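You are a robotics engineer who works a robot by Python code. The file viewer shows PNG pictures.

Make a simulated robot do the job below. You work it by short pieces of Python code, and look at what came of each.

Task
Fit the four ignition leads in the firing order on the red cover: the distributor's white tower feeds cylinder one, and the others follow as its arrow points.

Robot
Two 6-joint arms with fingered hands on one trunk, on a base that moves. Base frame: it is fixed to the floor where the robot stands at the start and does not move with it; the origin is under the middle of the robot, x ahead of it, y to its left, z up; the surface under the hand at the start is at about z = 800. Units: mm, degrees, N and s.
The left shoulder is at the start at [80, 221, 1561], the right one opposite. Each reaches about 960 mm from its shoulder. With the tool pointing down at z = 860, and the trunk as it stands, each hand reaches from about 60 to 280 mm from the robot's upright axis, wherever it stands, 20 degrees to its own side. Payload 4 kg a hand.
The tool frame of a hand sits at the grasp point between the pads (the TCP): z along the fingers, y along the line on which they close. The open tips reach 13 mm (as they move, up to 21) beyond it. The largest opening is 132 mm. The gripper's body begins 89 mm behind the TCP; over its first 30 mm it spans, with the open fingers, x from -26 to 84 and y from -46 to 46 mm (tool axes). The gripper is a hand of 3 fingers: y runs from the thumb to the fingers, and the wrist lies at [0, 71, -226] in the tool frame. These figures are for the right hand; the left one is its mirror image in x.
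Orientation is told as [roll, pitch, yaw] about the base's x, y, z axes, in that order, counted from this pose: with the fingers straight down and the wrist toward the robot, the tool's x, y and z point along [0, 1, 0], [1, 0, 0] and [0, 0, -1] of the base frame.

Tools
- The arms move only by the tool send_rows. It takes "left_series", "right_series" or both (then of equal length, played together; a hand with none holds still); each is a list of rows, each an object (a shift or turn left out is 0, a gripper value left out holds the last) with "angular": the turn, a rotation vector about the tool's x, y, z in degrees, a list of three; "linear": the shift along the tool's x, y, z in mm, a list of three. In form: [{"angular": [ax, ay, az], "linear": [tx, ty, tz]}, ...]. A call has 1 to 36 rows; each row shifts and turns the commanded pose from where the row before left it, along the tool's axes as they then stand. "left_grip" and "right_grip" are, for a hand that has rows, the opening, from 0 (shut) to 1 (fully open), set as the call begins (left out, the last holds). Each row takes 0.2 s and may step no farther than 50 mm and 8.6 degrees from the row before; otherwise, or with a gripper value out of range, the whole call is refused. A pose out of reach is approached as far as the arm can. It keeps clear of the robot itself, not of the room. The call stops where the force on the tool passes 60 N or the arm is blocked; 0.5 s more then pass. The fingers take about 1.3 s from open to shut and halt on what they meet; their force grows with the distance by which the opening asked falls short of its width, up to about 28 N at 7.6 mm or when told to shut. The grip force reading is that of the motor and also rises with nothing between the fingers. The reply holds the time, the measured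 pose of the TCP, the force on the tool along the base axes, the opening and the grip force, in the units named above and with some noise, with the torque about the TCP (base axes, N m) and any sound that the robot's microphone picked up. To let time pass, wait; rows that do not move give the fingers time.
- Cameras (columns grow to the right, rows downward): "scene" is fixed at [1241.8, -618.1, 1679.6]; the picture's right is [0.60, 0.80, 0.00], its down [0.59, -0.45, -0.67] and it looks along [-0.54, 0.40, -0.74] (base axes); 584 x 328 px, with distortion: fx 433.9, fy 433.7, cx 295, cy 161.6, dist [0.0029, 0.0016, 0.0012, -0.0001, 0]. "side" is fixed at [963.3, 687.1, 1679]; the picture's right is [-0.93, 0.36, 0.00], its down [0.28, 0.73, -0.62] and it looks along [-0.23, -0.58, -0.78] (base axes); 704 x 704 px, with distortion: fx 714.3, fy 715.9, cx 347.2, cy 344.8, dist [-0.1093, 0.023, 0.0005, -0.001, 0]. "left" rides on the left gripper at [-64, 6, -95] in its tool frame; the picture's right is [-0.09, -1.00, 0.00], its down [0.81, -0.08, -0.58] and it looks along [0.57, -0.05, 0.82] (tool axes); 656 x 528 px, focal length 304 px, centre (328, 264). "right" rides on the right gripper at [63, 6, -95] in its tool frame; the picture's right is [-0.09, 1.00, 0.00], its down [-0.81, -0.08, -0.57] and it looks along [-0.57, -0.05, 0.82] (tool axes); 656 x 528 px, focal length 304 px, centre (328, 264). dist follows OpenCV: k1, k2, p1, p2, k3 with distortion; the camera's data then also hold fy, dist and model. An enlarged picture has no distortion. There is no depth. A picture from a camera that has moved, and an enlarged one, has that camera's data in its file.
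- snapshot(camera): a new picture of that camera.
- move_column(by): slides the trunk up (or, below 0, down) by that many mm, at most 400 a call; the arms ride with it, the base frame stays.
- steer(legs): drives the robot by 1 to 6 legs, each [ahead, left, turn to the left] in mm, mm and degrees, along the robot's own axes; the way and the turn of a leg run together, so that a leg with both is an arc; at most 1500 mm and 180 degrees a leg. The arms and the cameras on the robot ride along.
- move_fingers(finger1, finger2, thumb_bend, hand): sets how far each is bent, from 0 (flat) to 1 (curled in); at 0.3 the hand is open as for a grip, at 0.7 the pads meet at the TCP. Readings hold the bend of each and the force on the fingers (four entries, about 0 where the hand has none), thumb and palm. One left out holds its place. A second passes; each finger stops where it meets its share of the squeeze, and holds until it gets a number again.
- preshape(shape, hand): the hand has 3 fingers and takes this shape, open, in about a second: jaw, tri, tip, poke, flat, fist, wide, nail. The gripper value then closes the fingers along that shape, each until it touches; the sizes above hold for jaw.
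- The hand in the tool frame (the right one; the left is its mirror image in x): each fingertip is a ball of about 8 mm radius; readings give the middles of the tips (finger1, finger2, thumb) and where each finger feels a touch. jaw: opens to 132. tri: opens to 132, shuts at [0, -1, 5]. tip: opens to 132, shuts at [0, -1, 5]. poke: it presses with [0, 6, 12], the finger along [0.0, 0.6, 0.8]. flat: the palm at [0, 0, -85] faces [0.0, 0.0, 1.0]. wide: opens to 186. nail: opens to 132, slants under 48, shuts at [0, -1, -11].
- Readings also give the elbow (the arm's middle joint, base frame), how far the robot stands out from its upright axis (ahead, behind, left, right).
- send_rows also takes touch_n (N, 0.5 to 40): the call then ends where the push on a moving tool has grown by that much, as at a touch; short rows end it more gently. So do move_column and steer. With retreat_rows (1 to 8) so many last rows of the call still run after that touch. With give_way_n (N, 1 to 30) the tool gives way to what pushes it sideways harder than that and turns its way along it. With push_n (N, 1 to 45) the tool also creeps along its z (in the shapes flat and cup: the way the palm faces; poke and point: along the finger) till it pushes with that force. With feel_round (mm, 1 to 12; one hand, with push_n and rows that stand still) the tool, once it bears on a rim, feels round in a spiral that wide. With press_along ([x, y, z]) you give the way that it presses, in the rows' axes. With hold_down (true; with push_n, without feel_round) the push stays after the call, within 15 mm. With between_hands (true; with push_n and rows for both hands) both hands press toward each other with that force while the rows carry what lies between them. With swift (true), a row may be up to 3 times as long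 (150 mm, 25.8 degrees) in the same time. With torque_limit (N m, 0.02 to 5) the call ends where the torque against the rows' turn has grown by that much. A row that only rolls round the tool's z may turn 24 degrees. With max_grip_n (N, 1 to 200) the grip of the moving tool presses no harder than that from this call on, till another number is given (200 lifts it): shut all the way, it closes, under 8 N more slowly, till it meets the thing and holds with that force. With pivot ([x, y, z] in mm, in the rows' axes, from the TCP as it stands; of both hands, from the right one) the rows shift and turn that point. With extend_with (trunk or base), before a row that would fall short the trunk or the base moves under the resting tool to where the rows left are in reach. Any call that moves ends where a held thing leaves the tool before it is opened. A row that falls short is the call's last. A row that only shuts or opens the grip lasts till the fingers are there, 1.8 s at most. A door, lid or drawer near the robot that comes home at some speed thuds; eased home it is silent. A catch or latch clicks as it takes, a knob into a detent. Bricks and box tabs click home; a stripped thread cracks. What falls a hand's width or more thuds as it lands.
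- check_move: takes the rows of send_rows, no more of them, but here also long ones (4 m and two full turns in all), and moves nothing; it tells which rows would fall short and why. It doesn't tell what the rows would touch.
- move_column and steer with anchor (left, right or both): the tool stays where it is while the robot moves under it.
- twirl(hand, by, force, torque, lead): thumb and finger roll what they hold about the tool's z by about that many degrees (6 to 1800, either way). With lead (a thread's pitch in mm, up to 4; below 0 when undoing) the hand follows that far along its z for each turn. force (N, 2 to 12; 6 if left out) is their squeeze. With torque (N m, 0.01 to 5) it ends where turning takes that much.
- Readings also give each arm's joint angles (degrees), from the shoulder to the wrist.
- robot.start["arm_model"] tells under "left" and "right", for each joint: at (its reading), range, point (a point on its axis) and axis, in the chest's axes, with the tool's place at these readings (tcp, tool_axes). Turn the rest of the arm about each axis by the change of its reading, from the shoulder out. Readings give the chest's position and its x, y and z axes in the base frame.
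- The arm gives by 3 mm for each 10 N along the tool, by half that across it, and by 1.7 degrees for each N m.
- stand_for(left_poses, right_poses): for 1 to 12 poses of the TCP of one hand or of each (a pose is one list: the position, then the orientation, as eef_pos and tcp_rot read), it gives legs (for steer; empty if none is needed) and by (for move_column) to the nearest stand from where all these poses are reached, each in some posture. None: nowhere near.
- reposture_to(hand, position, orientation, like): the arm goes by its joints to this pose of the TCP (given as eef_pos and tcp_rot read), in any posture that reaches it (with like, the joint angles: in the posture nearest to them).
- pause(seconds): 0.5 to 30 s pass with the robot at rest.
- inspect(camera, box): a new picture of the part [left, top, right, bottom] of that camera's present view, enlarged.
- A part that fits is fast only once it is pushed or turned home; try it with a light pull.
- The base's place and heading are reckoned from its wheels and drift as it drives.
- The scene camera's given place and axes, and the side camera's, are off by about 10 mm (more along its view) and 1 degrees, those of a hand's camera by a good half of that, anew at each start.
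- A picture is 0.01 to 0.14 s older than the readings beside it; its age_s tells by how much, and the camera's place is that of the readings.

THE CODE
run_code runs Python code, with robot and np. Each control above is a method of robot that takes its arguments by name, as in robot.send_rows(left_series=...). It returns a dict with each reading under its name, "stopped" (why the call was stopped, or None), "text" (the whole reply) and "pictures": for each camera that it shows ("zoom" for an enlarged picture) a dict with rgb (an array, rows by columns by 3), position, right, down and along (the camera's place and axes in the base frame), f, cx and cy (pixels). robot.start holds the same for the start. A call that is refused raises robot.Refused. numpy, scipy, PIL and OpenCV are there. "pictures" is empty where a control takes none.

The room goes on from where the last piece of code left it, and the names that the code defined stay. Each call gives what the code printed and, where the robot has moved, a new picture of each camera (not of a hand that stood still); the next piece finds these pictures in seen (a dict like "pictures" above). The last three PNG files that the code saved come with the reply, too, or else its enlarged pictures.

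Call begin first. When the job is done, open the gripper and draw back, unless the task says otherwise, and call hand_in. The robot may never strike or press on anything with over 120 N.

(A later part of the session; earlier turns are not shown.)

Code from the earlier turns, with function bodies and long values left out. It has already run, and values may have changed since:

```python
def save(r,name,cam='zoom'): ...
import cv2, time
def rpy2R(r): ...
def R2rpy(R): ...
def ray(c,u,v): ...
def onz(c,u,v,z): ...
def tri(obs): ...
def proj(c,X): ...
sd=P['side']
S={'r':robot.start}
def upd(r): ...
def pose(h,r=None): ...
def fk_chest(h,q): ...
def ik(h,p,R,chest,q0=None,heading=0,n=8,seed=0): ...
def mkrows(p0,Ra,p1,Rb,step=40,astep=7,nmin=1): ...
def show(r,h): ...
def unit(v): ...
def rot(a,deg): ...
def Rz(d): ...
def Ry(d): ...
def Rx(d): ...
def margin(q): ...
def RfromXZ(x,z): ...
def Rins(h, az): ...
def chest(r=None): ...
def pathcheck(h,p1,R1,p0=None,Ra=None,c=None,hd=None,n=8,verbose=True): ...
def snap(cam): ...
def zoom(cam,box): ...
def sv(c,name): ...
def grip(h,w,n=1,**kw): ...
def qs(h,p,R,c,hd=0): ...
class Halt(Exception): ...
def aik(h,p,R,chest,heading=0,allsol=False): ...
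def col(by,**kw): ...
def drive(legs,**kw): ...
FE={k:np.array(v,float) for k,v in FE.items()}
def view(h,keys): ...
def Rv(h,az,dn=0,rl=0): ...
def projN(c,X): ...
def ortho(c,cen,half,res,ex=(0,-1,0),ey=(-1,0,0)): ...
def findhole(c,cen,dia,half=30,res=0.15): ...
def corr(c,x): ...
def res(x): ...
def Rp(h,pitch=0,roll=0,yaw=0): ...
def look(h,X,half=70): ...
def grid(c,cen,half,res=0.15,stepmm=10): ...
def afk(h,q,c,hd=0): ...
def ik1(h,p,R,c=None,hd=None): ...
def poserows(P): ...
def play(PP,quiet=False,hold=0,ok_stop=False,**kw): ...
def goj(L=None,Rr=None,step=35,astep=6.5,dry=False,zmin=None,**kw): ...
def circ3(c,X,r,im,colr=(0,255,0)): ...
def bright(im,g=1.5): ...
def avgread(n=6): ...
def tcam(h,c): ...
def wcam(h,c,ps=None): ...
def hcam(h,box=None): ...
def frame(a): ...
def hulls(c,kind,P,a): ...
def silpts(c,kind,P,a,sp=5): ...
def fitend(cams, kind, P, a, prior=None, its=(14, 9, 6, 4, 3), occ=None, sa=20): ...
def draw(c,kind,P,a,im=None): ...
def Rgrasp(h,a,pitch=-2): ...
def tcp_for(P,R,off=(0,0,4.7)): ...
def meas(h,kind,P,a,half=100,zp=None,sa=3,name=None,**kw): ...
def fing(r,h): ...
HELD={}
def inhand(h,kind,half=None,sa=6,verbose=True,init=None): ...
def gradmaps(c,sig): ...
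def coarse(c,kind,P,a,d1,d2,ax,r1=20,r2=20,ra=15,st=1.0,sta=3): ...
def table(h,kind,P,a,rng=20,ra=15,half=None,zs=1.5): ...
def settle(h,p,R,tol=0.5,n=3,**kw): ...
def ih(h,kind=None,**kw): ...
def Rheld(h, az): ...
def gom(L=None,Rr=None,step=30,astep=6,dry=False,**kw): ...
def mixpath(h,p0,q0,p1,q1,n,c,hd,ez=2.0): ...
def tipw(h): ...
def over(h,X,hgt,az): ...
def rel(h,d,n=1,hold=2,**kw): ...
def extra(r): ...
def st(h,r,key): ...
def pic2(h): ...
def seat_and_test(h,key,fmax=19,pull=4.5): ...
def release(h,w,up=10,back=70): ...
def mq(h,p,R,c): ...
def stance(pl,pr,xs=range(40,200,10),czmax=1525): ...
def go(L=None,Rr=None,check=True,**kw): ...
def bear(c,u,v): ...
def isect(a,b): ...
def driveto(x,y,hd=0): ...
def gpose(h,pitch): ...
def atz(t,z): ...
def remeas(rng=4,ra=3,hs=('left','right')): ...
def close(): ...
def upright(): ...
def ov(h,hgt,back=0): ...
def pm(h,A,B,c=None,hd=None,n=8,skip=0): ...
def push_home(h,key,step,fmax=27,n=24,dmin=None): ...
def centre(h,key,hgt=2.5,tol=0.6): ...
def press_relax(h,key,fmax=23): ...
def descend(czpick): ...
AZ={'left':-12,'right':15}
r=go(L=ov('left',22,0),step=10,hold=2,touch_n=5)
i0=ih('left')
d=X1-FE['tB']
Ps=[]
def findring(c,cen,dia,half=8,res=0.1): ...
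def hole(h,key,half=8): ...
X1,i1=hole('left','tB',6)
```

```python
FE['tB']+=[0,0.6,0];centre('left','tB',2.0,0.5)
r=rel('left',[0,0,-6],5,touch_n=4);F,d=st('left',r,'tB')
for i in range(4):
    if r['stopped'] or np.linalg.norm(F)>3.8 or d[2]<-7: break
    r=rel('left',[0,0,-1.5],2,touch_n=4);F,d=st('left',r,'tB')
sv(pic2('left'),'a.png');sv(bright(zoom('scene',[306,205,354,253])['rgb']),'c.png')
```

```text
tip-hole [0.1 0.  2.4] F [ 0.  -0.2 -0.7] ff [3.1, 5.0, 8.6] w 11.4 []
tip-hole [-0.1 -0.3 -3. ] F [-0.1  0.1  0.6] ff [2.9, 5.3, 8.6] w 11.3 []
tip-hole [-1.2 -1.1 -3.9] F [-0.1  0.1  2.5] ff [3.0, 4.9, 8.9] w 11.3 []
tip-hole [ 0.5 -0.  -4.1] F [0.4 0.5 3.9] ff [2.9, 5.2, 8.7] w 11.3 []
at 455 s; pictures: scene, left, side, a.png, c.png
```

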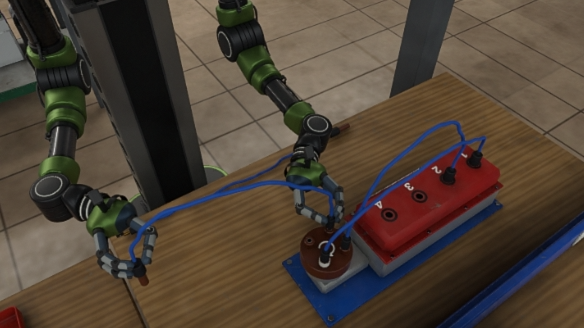

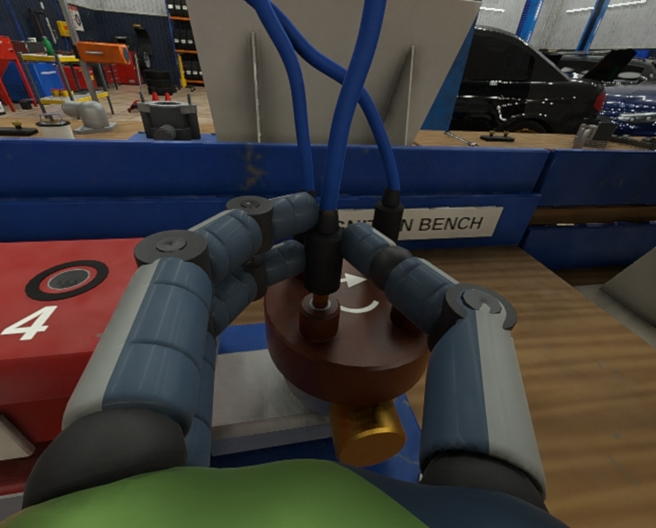

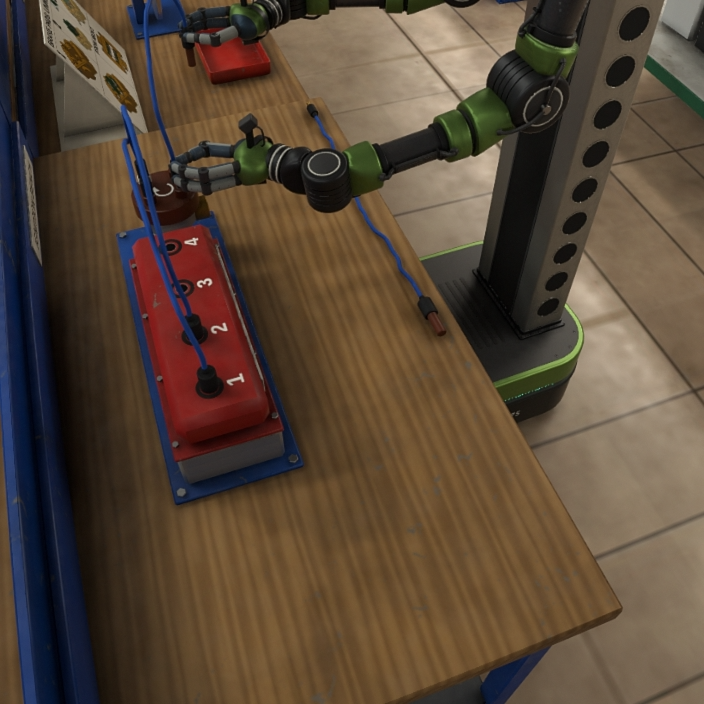

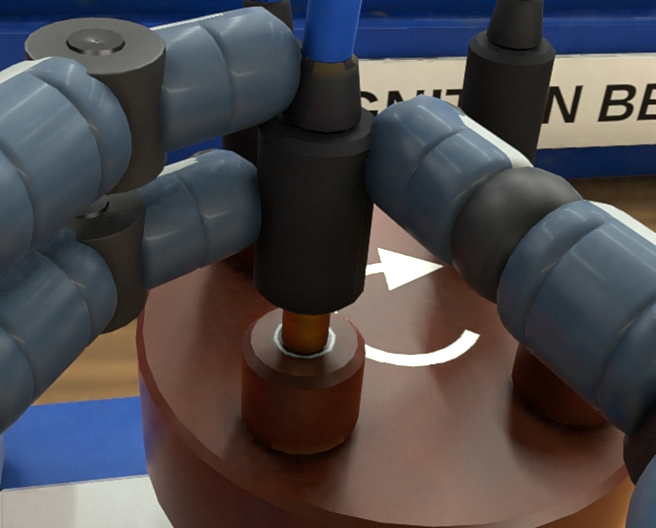

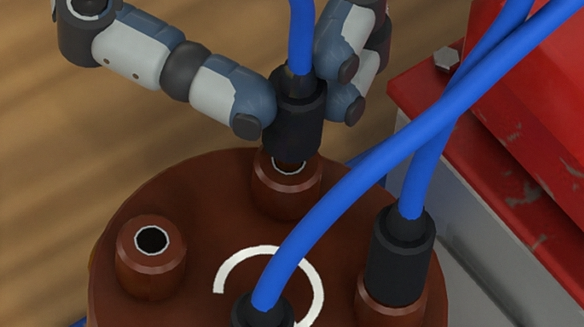

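```python
for i in range(8):
    r=rel('left',[0,0,-1.8],2,hold=1);F,d=st('left',r,'tB')
    if r['stopped'] or np.linalg.norm(F)>8 or d[2]<-9: break
r=upd(robot.send_rows(left_series=[{}]*3,left_grip=0,max_grip_n=19));fing(r,'left')
ok=push_home('left','tB',1.8,dmin=-21);print(ok)
if ok: press_relax('left','tB',21)
sv(pic2('left'),'a.png')
```

```text
tip-hole [ 1.2 -0.4 -4.9] F [ 1.1 -0.3  5.7] ff [3.1, 4.9, 9.0] w 11.3 []
tip-hole [ 0.2 -0.4 -7.9] F [-0.7  0.4  3.7] ff [3.0, 5.1, 8.9] w 11.3 []
tip-hole [ 0.8  0.3 -8.4] F [-0.3 -0.2  5.1] ff [3.1, 5.0, 9.0] w 11.3 []
tip-hole [  1.4   0.3 -10.3] F [-0.3 -0.1  8.3] ff [3.3, 4.8, 9.0] w 11.3 []
left w 11.5 gf 19.0 [6.7, 9.0, 0.0, 0.0, 17.4, 0.0] [[-11.9, 10.0, 5.0], [11.9, 13.0, 5.6], [0.6, -13.6, 3.4]] F [-0.5, 0.1, 7.6]
tip-hole [  1.2   0.2 -10.8] F [-0.3  0.3  9.6] ff [6.9, 9.3, 17.3] w 11.5 []
tip-hole [  0.3  -0.6 -10.5] F [-0.3 -0.3 11.5] ff [7.0, 9.1, 17.7] w 11.5 []
tip-hole [  0.5  -1.1 -12.3] F [ 0.5 -0.5 13.7] ff [7.1, 9.5, 17.4] w 11.5 []
tip-hole [  1.7  -1.  -12.5] F [ 0.   0.3 14.8] ff [7.2, 9.2, 17.9] w 11.6 []
tip-hole [  0.4   0.8 -15.6] F [-1.7 -1.  12.2] ff [7.3, 9.0, 18.3] w 11.6 ['heard: snap']
True
tip-hole [  0.4   0.7 -15.8] F [-1.9 -0.3 14.6] ff [7.4, 9.2, 18.5] w 11.6 []
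tip-hole [  0.4   0.8 -16. ] F [-1.4 -0.4 16.2] ff [7.4, 9.1, 18.6] w 11.6 []
tip-hole [  1.    0.4 -16.1] F [-2.3 -0.6 19.5] ff [7.9, 9.1, 18.9] w 11.6 []
tip-hole [  0.9   0.5 -16.2] F [-1.7 -1.2 20.9] ff [7.8, 9.0, 18.5] w 11.6 []
tip-hole [  0.8   0.5 -16.4] F [-2.1 -0.5 23.4] ff [8.0, 9.2, 18.8] w 11.6 []
tip-hole [  0.7   0.4 -16.3] F [-2.7 -0.3 22.2] ff [8.2, 9.2, 18.9] w 11.6 []
tip-hole [  0.5   0.4 -16.2] F [-2.3 -0.3 19. ] ff [8.0, 9.5, 18.7] w 11.6 []
tip-hole [  0.3   0.4 -16.1] F [-1.9 -0.3 15.1] ff [7.9, 9.4, 18.7] w 11.9 []
tip-hole [  0.2   0.5 -15.9] F [-2.5  0.1 11.9] ff [7.8, 9.4, 18.7] w 11.9 []
tip-hole [  0.1   0.5 -15.7] F [-2.  -0.7  7.8] ff [7.7, 9.4, 18.9] w 11.9 []
at 470 s; pictures: scene, left, side, a.png
```

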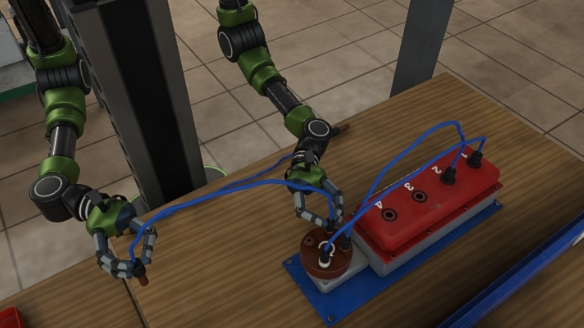

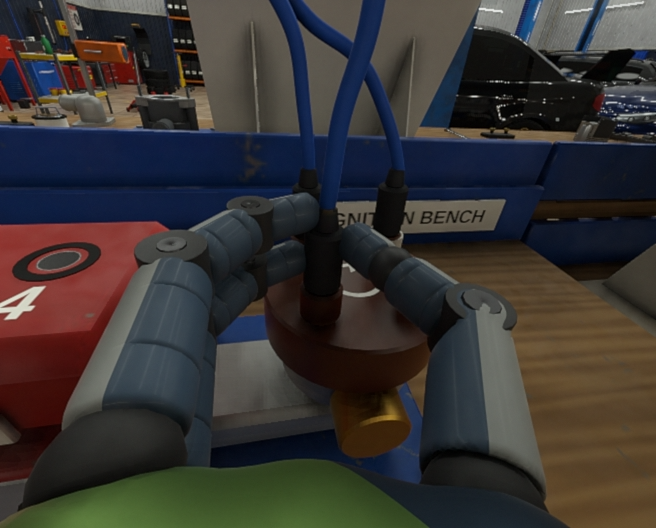

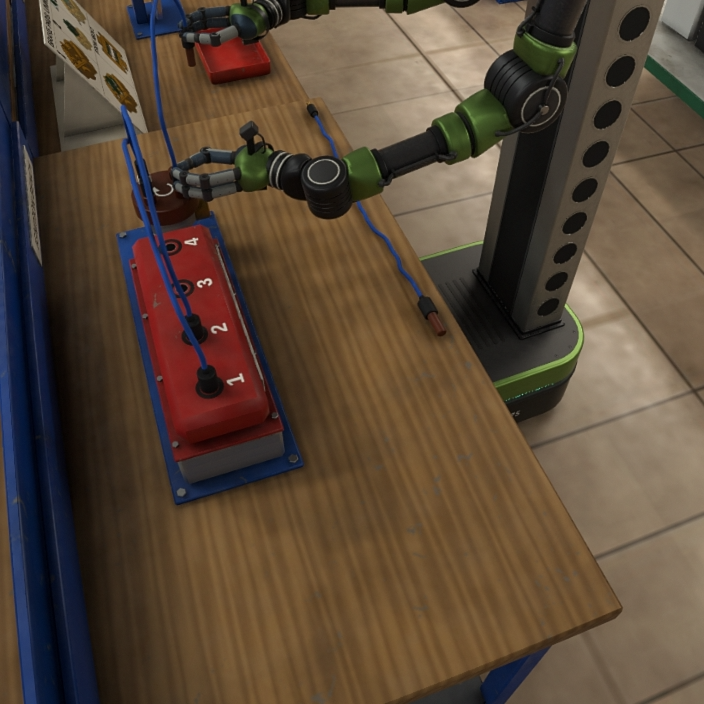

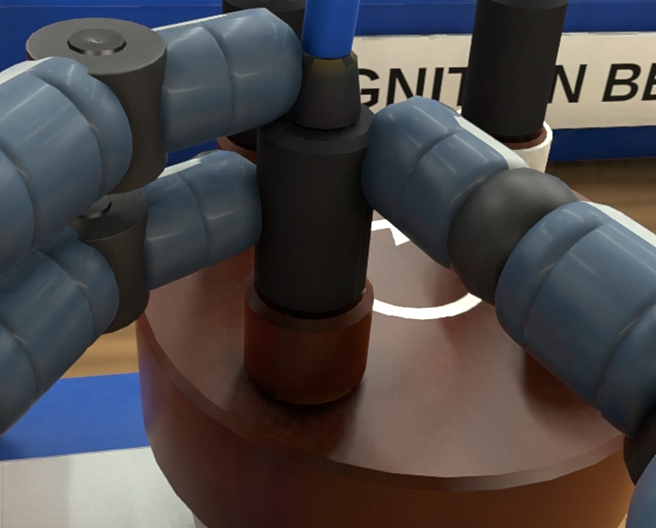

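```python
release('left',38,up=8,back=80)
go(L=([740,-60,1020],Rins('left',0)),Rr=([720,-600,1030],Rheld('right',0)),step=20,astep=3,quiet=True)
r=upd(robot.send_rows(right_series=[{}]*2,right_grip=0,max_grip_n=16));fing(r,'right');ih('right')
driveto(186,-230);fing(S['r'],'right');ih('right')
```

```text
released F [0.3, 0.6, 0.1] 39.7 []
t 476.3 stopped None | left pos [795.7, -231.2, 976.5] rot [-90.2, -1.8, 77.9] F [-0.1, -0.3, 1.3] T [-0.01, -0.02, 0.0] w 39.7 gf 0.1 q [2.1, -6.7, 0.0, 89.9, 93.7, -55.4, -9.4]
right w 16.2 gf 15.9 [5.4, 7.7, 0.0, 0.0, 15.9, 0.0] [[12.1, 8.4, 5.3], [-12.2, 15.2, 4.4], [0.1, -19.7, 2.5]] F [-0.2, -0.1, 0.0]
right boot in tool P [-11.5  -1.3   2.6] a [-1.0, -0.006, -0.007] tip [-67.5  -1.6   2.3] (161, 0.07)
drive None [188.3, -234.3, 1.1] [742.4, 64.0, 1020.8] [721.4, -475.0, 1030.1]
right w 16.2 gf 16.2 [5.9, 7.8, 0.0, 0.0, 16.0, 0.0] [[12.1, 8.4, 5.3], [-12.2, 15.2, 4.4], [0.1, -19.7, 2.5]] F [-0.1, 0.1, -0.3]
right boot in tool P [-11.4  -1.2   2.4] a [-1.0, -0.012, 0.0] tip [-67.4  -1.9   2.4] (160, 0.07)
at 482 s; pictures: scene, right, left, side, 774_zoom.png, 776_zoom.png
```

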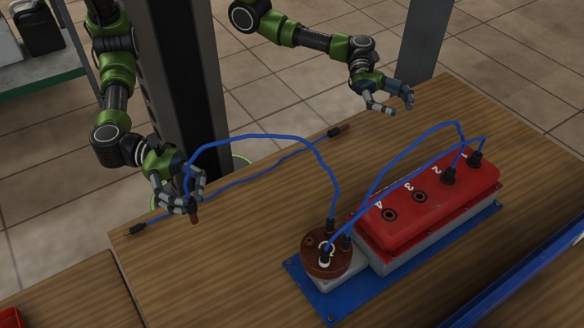

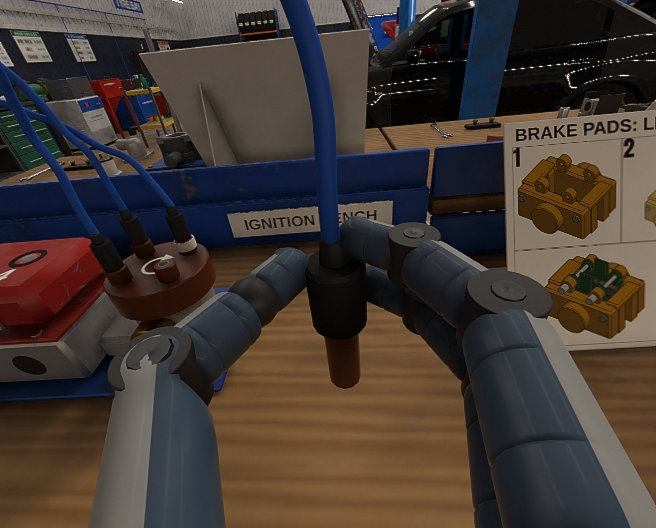

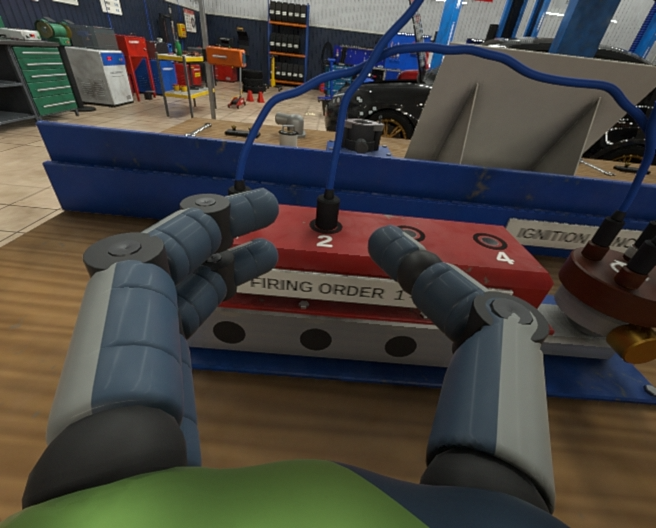

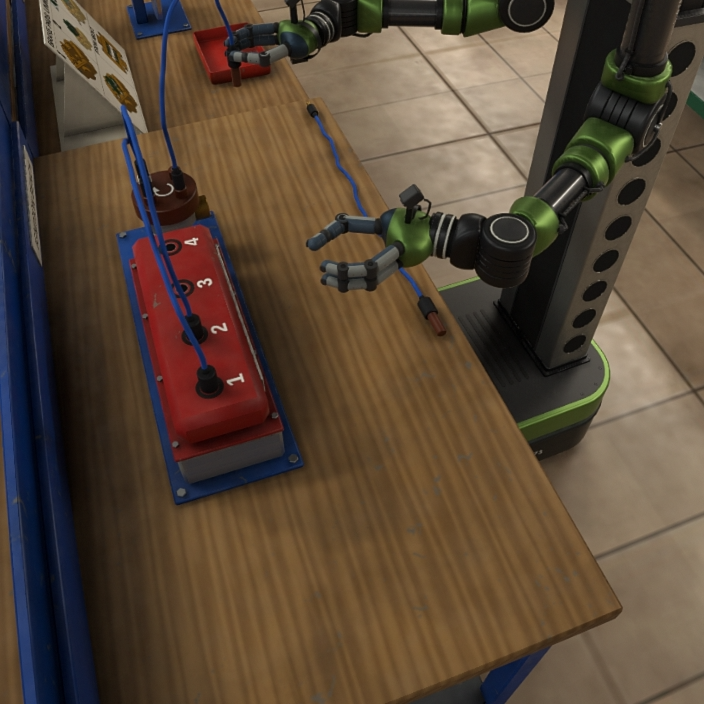

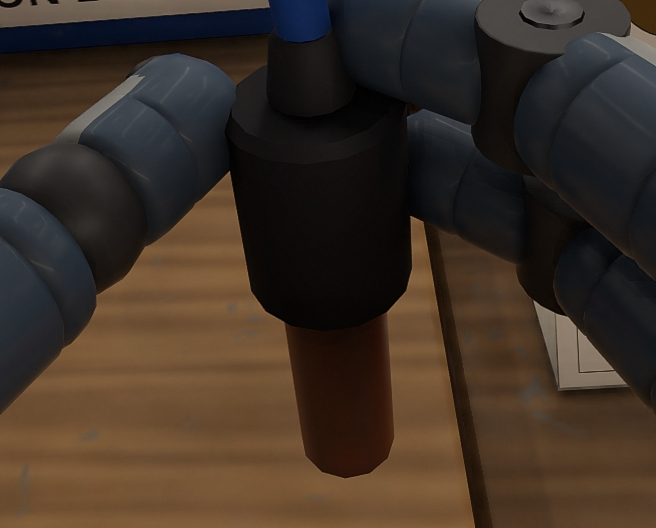

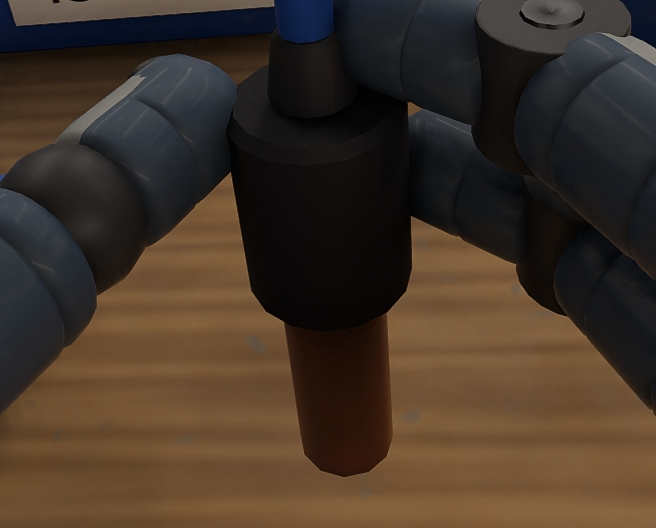

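```python
driveto(186,-95,0);ih('right')
r=go(Rr=([725,-200,1030],Rheld('right',0)),step=15,hold=2);fing(r,'right');sv(ih('right'),'a.png')
```

```text
drive None [185.1, -90.9, -0.3] [746.3, 192.5, 1020.8] [716.1, -347.2, 1029.7]
right boot in tool P [-11.3  -1.2   2.4] a [-1.0, -0.016, 0.006] tip [-67.3  -2.1   2.7] (166, 0.07)
t 486.7 stopped None | right pos [725.5, -198.8, 1029.7] rot [89.8, -1.0, -90.0] F [-0.7, 0.1, -0.3] T [-0.02, 0.02, -0.03] w 16.2 gf 15.8 q [-10.3, -21.8, 0.0, 111.5, 89.1, -29.9, -0.1]
right w 16.2 gf 15.8 [5.9, 7.7, 0.0, 0.0, 15.9, 0.1] [[12.1, 8.4, 5.3], [-12.2, 15.2, 4.4], [0.1, -19.7, 2.5]] F [-0.7, 0.1, -0.3]
right boot in tool P [-11.1  -1.2   2.2] a [-1.0, -0.013, 0.016] tip [-67.1  -1.9   3. ] (141, 0.04)
at 487 s; pictures: scene, right, left, side, a.png
```

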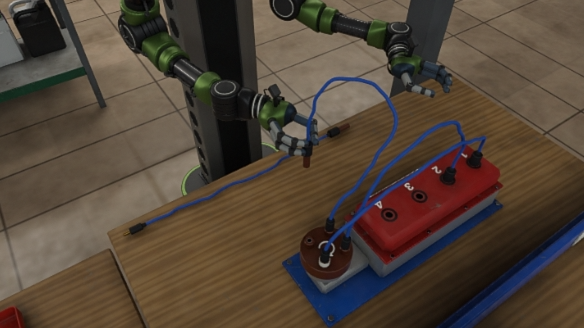

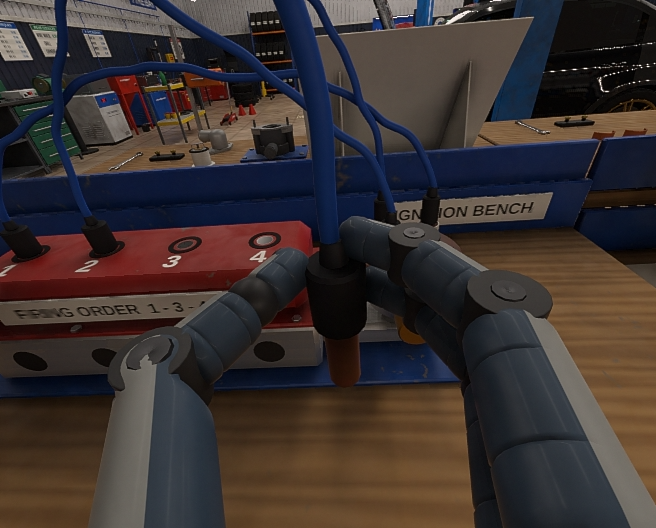

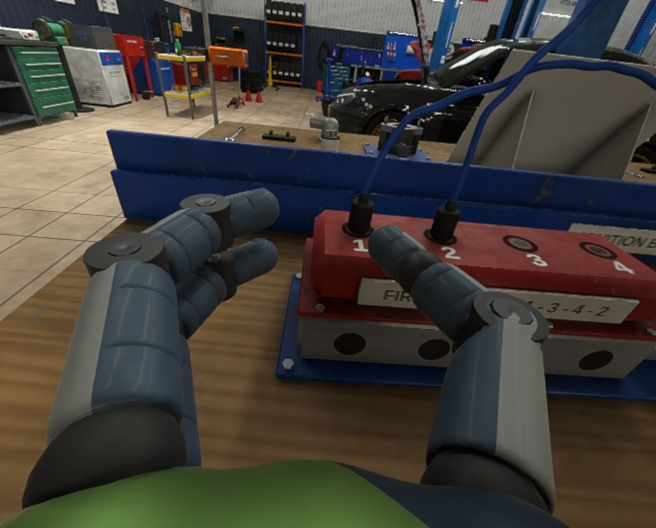

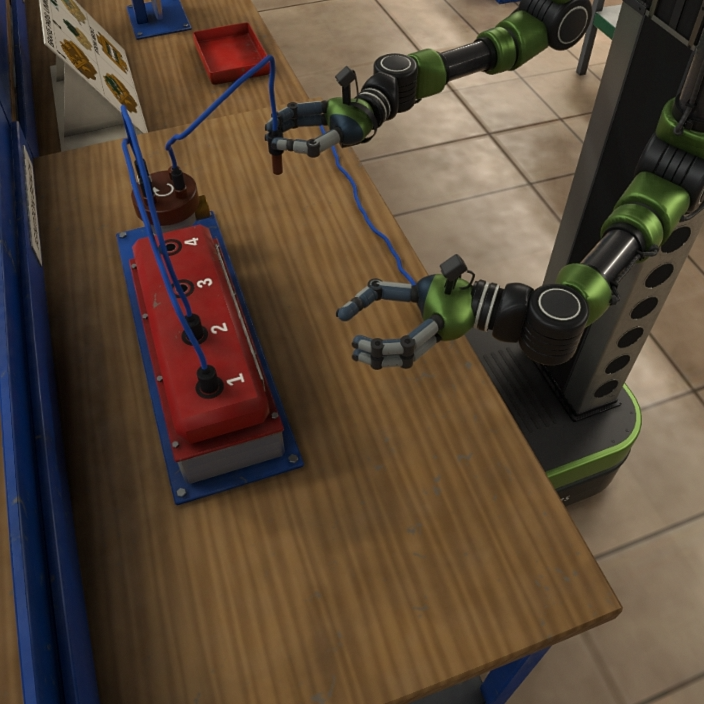

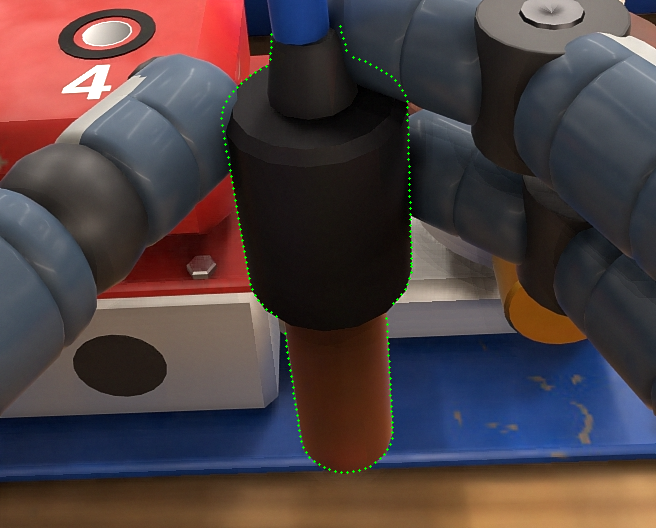

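```python
AZ['right']=6
print(FE['c4'],pm('right',ov('right',33,110),ov('right',33)),pm('right',ov('right',33),ov('right',-42)))
r=go(Rr=ov('right',33,110),step=12,astep=3,hold=1,quiet=True);fing(r,'right');ih('right')
s1=snap('scene')['rgb']
r=go(Rr=ov('right',33,4),step=10,hold=2,touch_n=5);fing(r,'right');i0=ih('right')
X1,i1=hole('right','c4',14);sv(np.hstack([i0,i1]),'a.png');print(tipw('right'))
```

```text
[ 924.1 -128.2  935.1] [21, 22, 22, 22, 22, 22, 23, 23, 23] [23, 23, 23, 23, 23, 23, 23, 24, 24]
right w 16.2 gf 16.0 [5.6, 7.7, 0.0, 0.1, 16.2, 0.0] [[12.1, 8.4, 5.3], [-12.2, 15.2, 4.4], [0.1, -19.7, 2.5]] F [-0.1, 0.5, 0.5]
right boot in tool P [-11.1  -1.1   2.1] a [-1.0, -0.009, 0.008] tip [-67.1  -1.6   2.6] (160, 0.04)
t 494.0 stopped None | right pos [917.7, -129.7, 1034.6] rot [89.3, -0.5, -83.9] F [-0.2, -0.7, -0.3] T [0.03, -0.02, -0.01] w 16.2 gf 15.7 q [-11.6, 9.7, 0.0, 81.4, 87.0, -34.5, 3.1]
right w 16.2 gf 15.7 [5.8, 7.6, 0.1, 0.0, 16.1, 0.1] [[12.1, 8.4, 5.3], [-12.2, 15.2, 4.4], [0.1, -19.7, 2.5]] F [-0.2, -0.7, -0.3]
right boot in tool P [-11.2  -1.1   2.1] a [-1.0, -0.01, 0.004] tip [-67.2  -1.6   2.3] (158, 0.07)
c4 seen at [ 923.3 -119.2  935.1] ring 17.80 score 24.4 prev [ 924.1 -128.2  935.1]
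(array([ 919. , -128.5,  967.4]), array([-0., -0., -1.]))
at 494 s; pictures: scene, right, side, a.png
```

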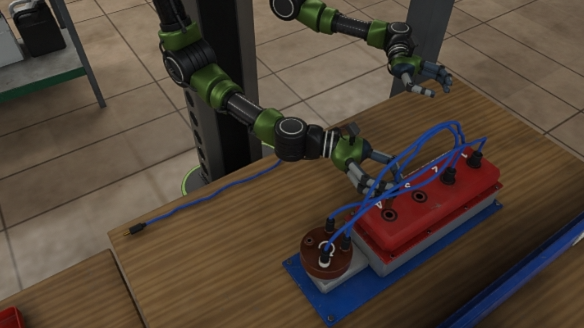

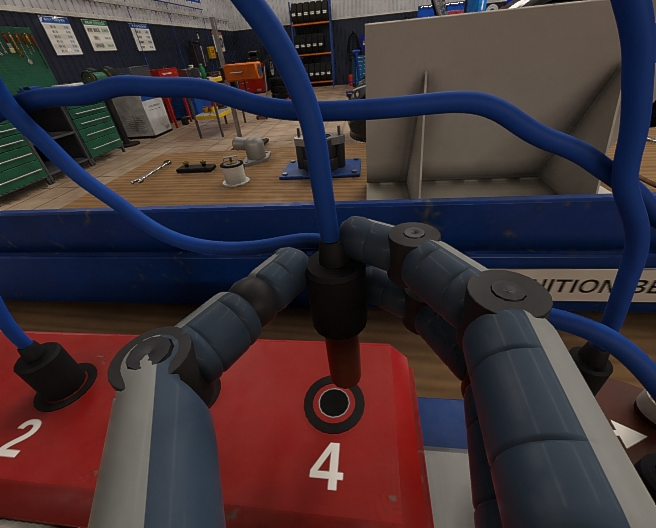

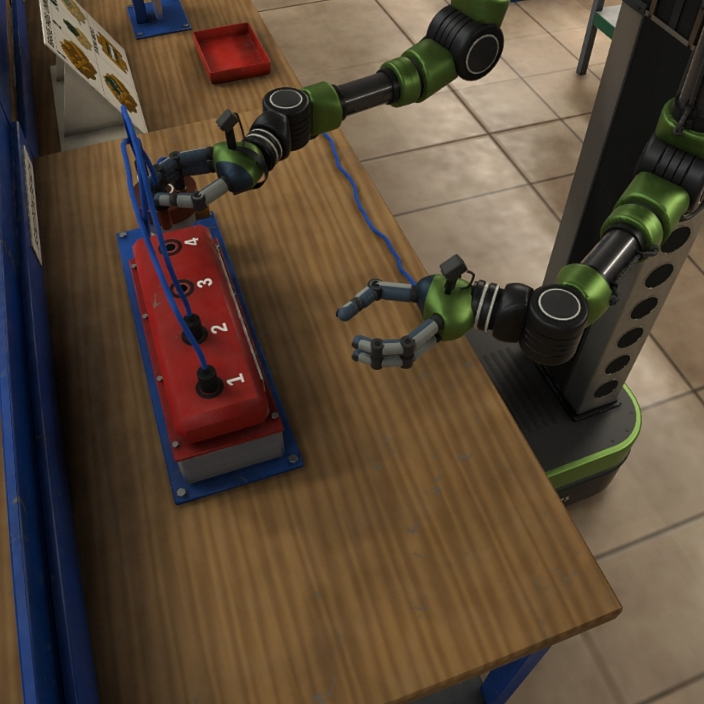

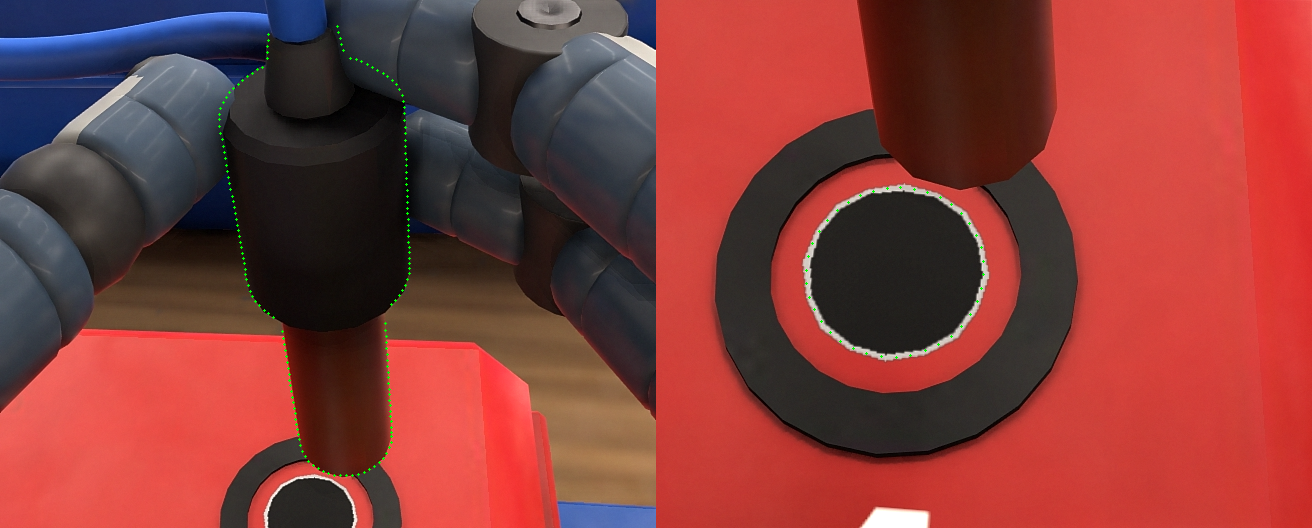

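```python
d=X1-FE['c4'];d[2]=0
for k in FE: FE[k]=FE[k]+d
go(L=None,Rr=ov('right',30),step=5,hold=2,quiet=True);ih('right')
X1,i1=hole('right','c4',6);FE['c4']=X1.copy()
go(Rr=ov('right',6),step=6,hold=1,quiet=True,touch_n=3);ih('right');centre('right','c4',3.5)
def picb(h): return bright(zoom(h,[222,215,462,408])['rgb'])
sv(np.hstack([picb('right'),cv2.resize(bright(zoom('scene',[365,183,413,231])['rgb']),(943,528))]),'a.png')
r=rel('right',[0,0,-12],8,touch_n=5);F,d=st('right',r,'c4')
sv(picb('right'),'b.png')
```

```text
right boot in tool P [-11.6  -1.1   2.3] a [-1.0, -0.008, 0.003] tip [-67.6  -1.6   2.5] (160, 0.07)
c4 seen at [ 923.  -119.3  935.1] ring 17.80 score 24.3 prev [ 923.3 -119.2  935.1]
right boot in tool P [-11.1  -1.1   2. ] a [-1.0, -0.006, 0.0] tip [-67.1  -1.4   2. ] (160, 0.05)
tip-hole [0.4 0.6 3.3] F [-0.1 -0.5 -0. ] ff [5.5, 7.8, 16.1] w 16.3 []
tip-hole [ 0.9  1.5 -7.9] F [ 0.4 -0.2  0.1] ff [5.5, 8.1, 16.0] w 16.3 []
at 504 s; pictures: scene, right, side, a.png, b.png
```

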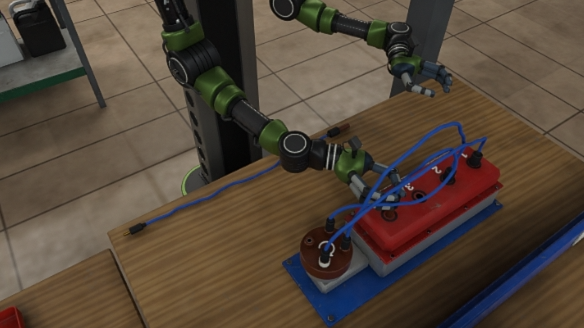

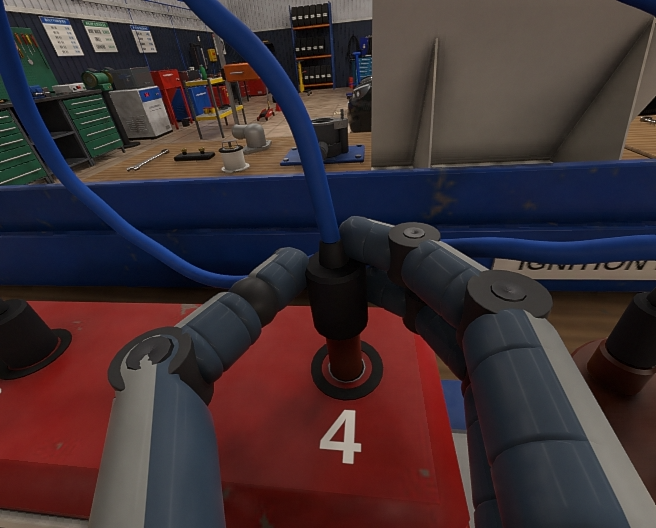

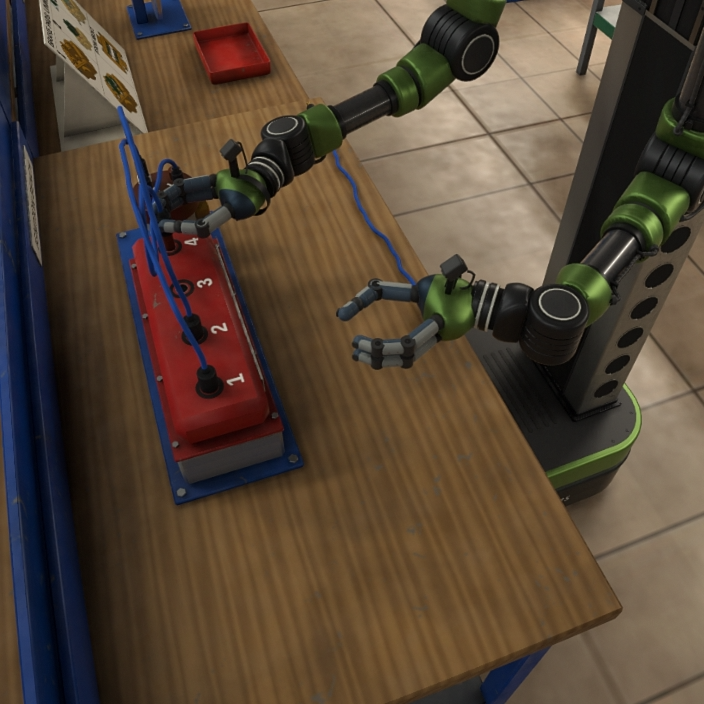

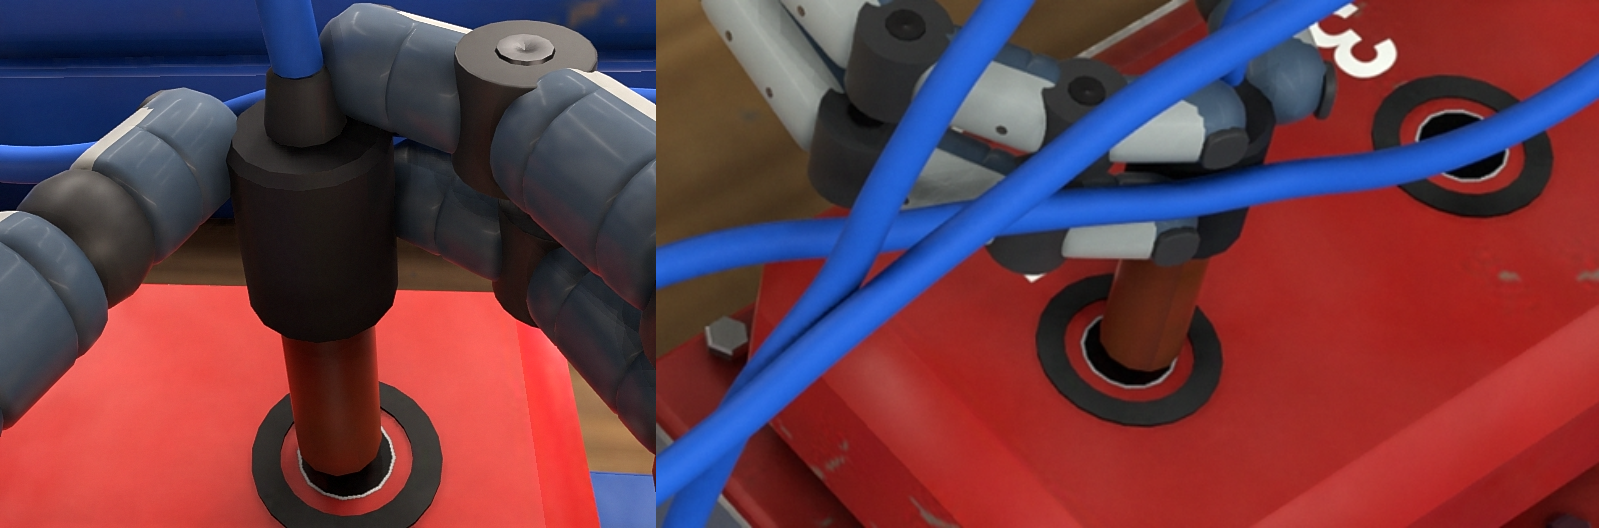

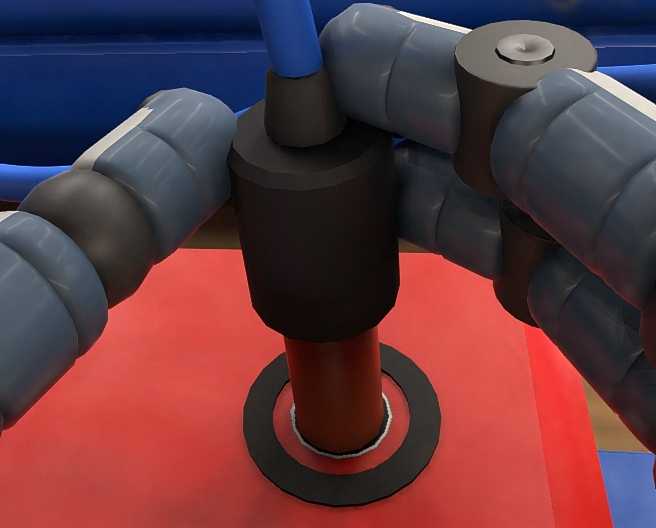

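```python
for i in range(5):
    r=rel('right',[0,0,-2.5],2,hold=1);F,d=st('right',r,'c4')
    if r['stopped'] or F[2]>1.8 or d[2]<-15: break
r=grip('right',32,3);r=upd(robot.pause(seconds=3));fing(r,'right');print(extra(r))
sv(picb('right'),'b.png');sv(bright(zoom('scene',[290,100,510,280])['rgb']),'a.png')
```

```text
tip-hole [ -0.8   0.4 -11. ] F [-0.2 -0.6 -0.7] ff [5.4, 8.0, 16.1] w 16.3 []
tip-hole [  1.3  -0.9 -12.2] F [-0.5 -0.6  0. ] ff [5.6, 7.7, 16.0] w 16.3 []
tip-hole [  0.4   0.2 -13.1] F [-0.2  0.3  1.8] ff [5.8, 7.9, 15.8] w 16.3 []
tip-hole [  0.8  -0.6 -14.6] F [0.2 0.7 4.4] ff [6.2, 7.6, 15.9] w 16.3 []
right w 33.0 gf 0.0 [0.0, 0.0, 0.0, 0.0, 0.0, 0.0] [[11.7, 25.1, 5.4], [-12.5, 24.1, 5.5], [-0.1, -25.1, 4.5]] F [0.5, 1.2, -0.3]
[]
at 513 s; pictures: scene, right, side, b.png, a.png
```

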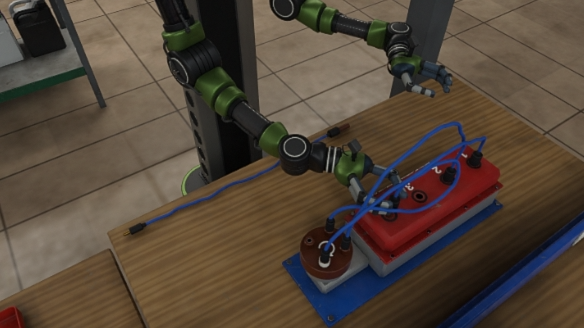

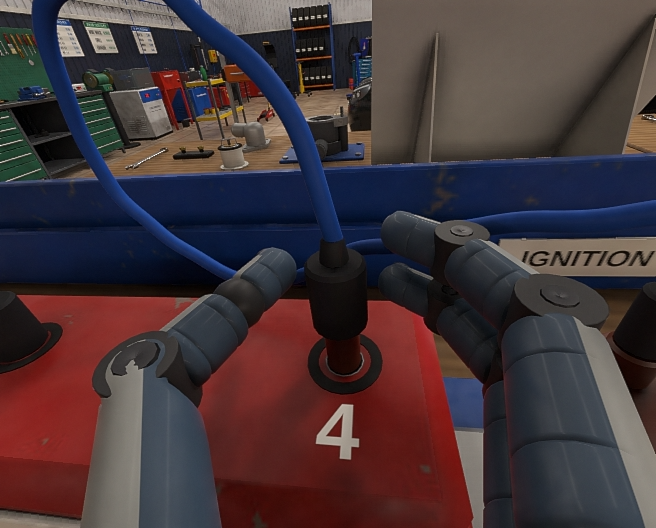

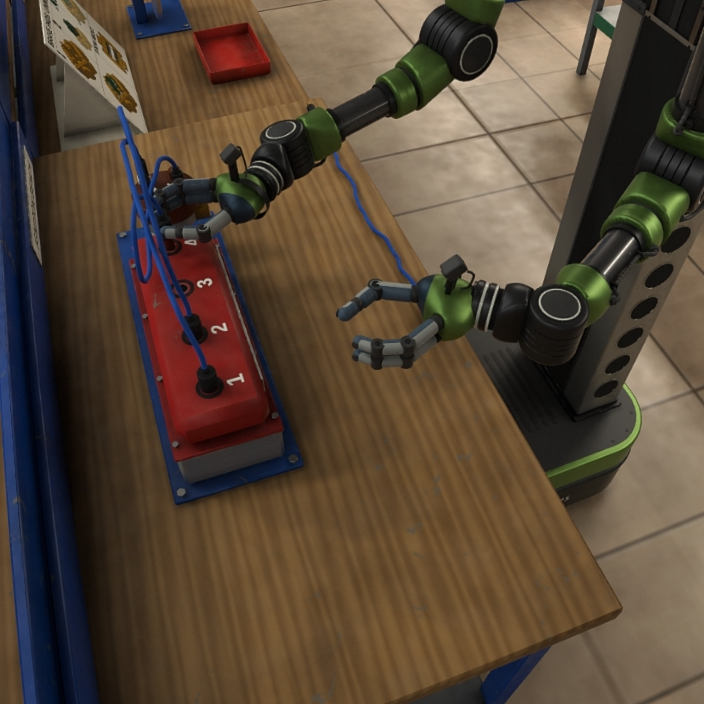

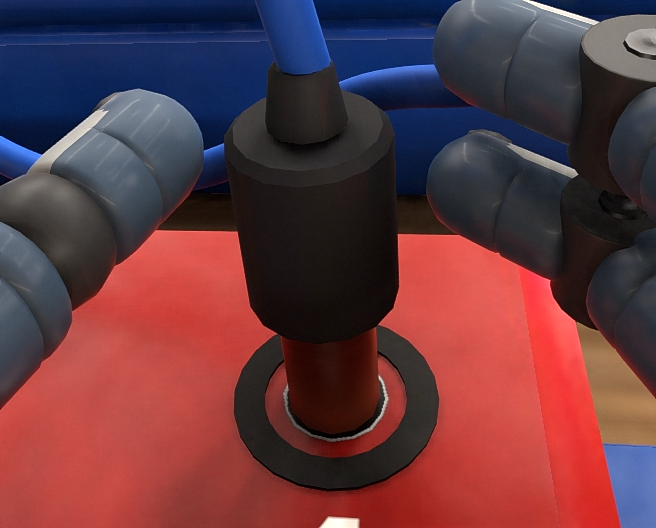

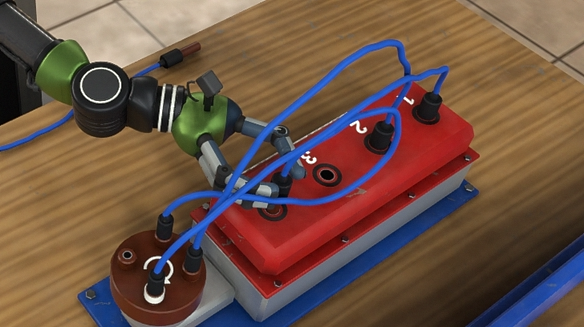

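```python
keep=HELD['right'];inhand('right','bootb',init=keep[:2],sa=3);P=HELD['right'][0]
p,R=pose('right');dd=R@np.array([P[0]+11,0,P[2]-4.0]);print(dd)
rel('right',np.clip(dd,-2.5,2.5),1)
r=upd(robot.send_rows(right_series=[{}]*3,right_grip=0,max_grip_n=22));fing(r,'right')
inhand('right','bootb',init=(np.array([-11,-1.2,4.]),keep[1]),sa=3)
ok=push_home('right','c4',2.5,dmin=-46);print(ok)
if ok: press_relax('right','c4',23)
sv(picb('right'),'b.png')
```

```text
right bootb in tool P [-10.5  -0.9   1.1] a [-1.0, -0.011, -0.024] tip [-66.5  -1.5  -0.2] (176, 0.06)
[-2.9 -0.3  0.5]
right w 17.5 gf 22.1 [8.9, 11.6, 0.0, 0.0, 18.7, 0.0] [[11.8, 12.5, 4.6], [-12.3, 16.6, 5.2], [0.5, -16.5, 3.0]] F [0.1, -1.0, 2.2]
right bootb in tool P [-8.5  0.9  3.5] a [-0.999, -0.046, 0.011] tip [-64.4  -1.6   4.1] (119, 0.06)
tip-hole [ -0.9  -0.2 -14.6] F [-0.1 -1.9  5.6] ff [10.3, 11.9, 18.6] w 17.6 []
tip-hole [  0.5  -0.6 -17.9] F [ 0.  -1.5  3.6] ff [9.8, 11.8, 18.7] w 17.6 []
tip-hole [  0.8   0.7 -19.5] F [ 0.5 -1.4  4.2] ff [9.7, 11.8, 18.7] w 17.6 []
tip-hole [  0.8  -0.4 -19.6] F [-0.4 -1.4  5.5] ff [10.4, 11.8, 18.9] w 17.6 []
tip-hole [ -0.1   0.4 -21.8] F [-0.8 -1.2  8.4] ff [11.7, 11.8, 19.2] w 17.6 []
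tip-hole [  1.2  -0.8 -22.2] F [-1.4 -1.9 13.1] ff [13.2, 12.1, 19.1] w 17.6 []
tip-hole [  0.6  -0.3 -22.1] F [-1.6 -2.  14.5] ff [14.5, 11.9, 19.3] w 17.3 []
tip-hole [  1.    0.1 -24.1] F [-1.5 -2.5 17.8] ff [16.3, 12.0, 19.2] w 17.3 []
tip-hole [  1.1   0.2 -29.8] F [-1.6 -1.9 13.2] ff [14.3, 11.8, 19.3] w 17.3 []
tip-hole [  0.4   0.4 -31.3] F [-1.2 -1.6 13.4] ff [14.5, 11.9, 19.2] w 17.3 []
tip-hole [  1.7  -1.8 -34. ] F [-1.  -1.7 13.5] ff [14.6, 12.0, 19.2] w 17.3 []
tip-hole [  1.4  -1.  -35.1] F [-1.8 -1.  15. ] ff [14.9, 11.6, 19.6] w 17.3 []
tip-hole [  0.    1.2 -37. ] F [-1.3 -1.4 14. ] ff [14.8, 11.9, 19.2] w 17.3 ['heard: snap']
True
tip-hole [  1.1   0.4 -38.8] F [-1.7 -1.6 14.9] ff [15.6, 12.0, 19.1] w 17.3 []
tip-hole [  1.1   0.3 -38.9] F [-1.3 -1.8 17.4] ff [16.3, 11.9, 19.1] w 17.3 []
tip-hole [  1.4   0.4 -39. ] F [-1.6 -2.8 19.3] ff [17.5, 11.8, 19.4] w 17.8 []
tip-hole [  1.5   0.4 -39.1] F [-1.5 -2.  21.8] ff [19.3, 11.8, 19.2] w 17.8 []
tip-hole [  1.5   0.5 -39.1] F [-2.9 -1.4 23.9] ff [20.5, 11.7, 19.9] w 17.8 []
tip-hole [  1.2   0.5 -39.1] F [-3.6 -1.3 21.8] ff [18.9, 11.8, 19.8] w 17.8 []
tip-hole [  1.    0.4 -38.9] F [-2.8 -0.7 18. ] ff [17.2, 11.7, 20.0] w 17.8 []
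tip-hole [  0.7   0.4 -39. ] F [-1.9 -0.1 15.4] ff [16.1, 11.6, 20.3] w 17.8 []
tip-hole [  0.4   0.4 -38.9] F [-1.4  0.4 12.6] ff [14.8, 11.5, 20.6] w 17.8 []
tip-hole [  0.2   0.3 -38.8] F [-1.3  1.   9.3] ff [13.6, 11.5, 20.7] w 17.7 []
tip-hole [ -0.    0.5 -38.6] F [-1.  -0.1  5.8] ff [12.6, 11.7, 19.7] w 17.7 []
at 533 s; pictures: scene, right, side, b.png
```

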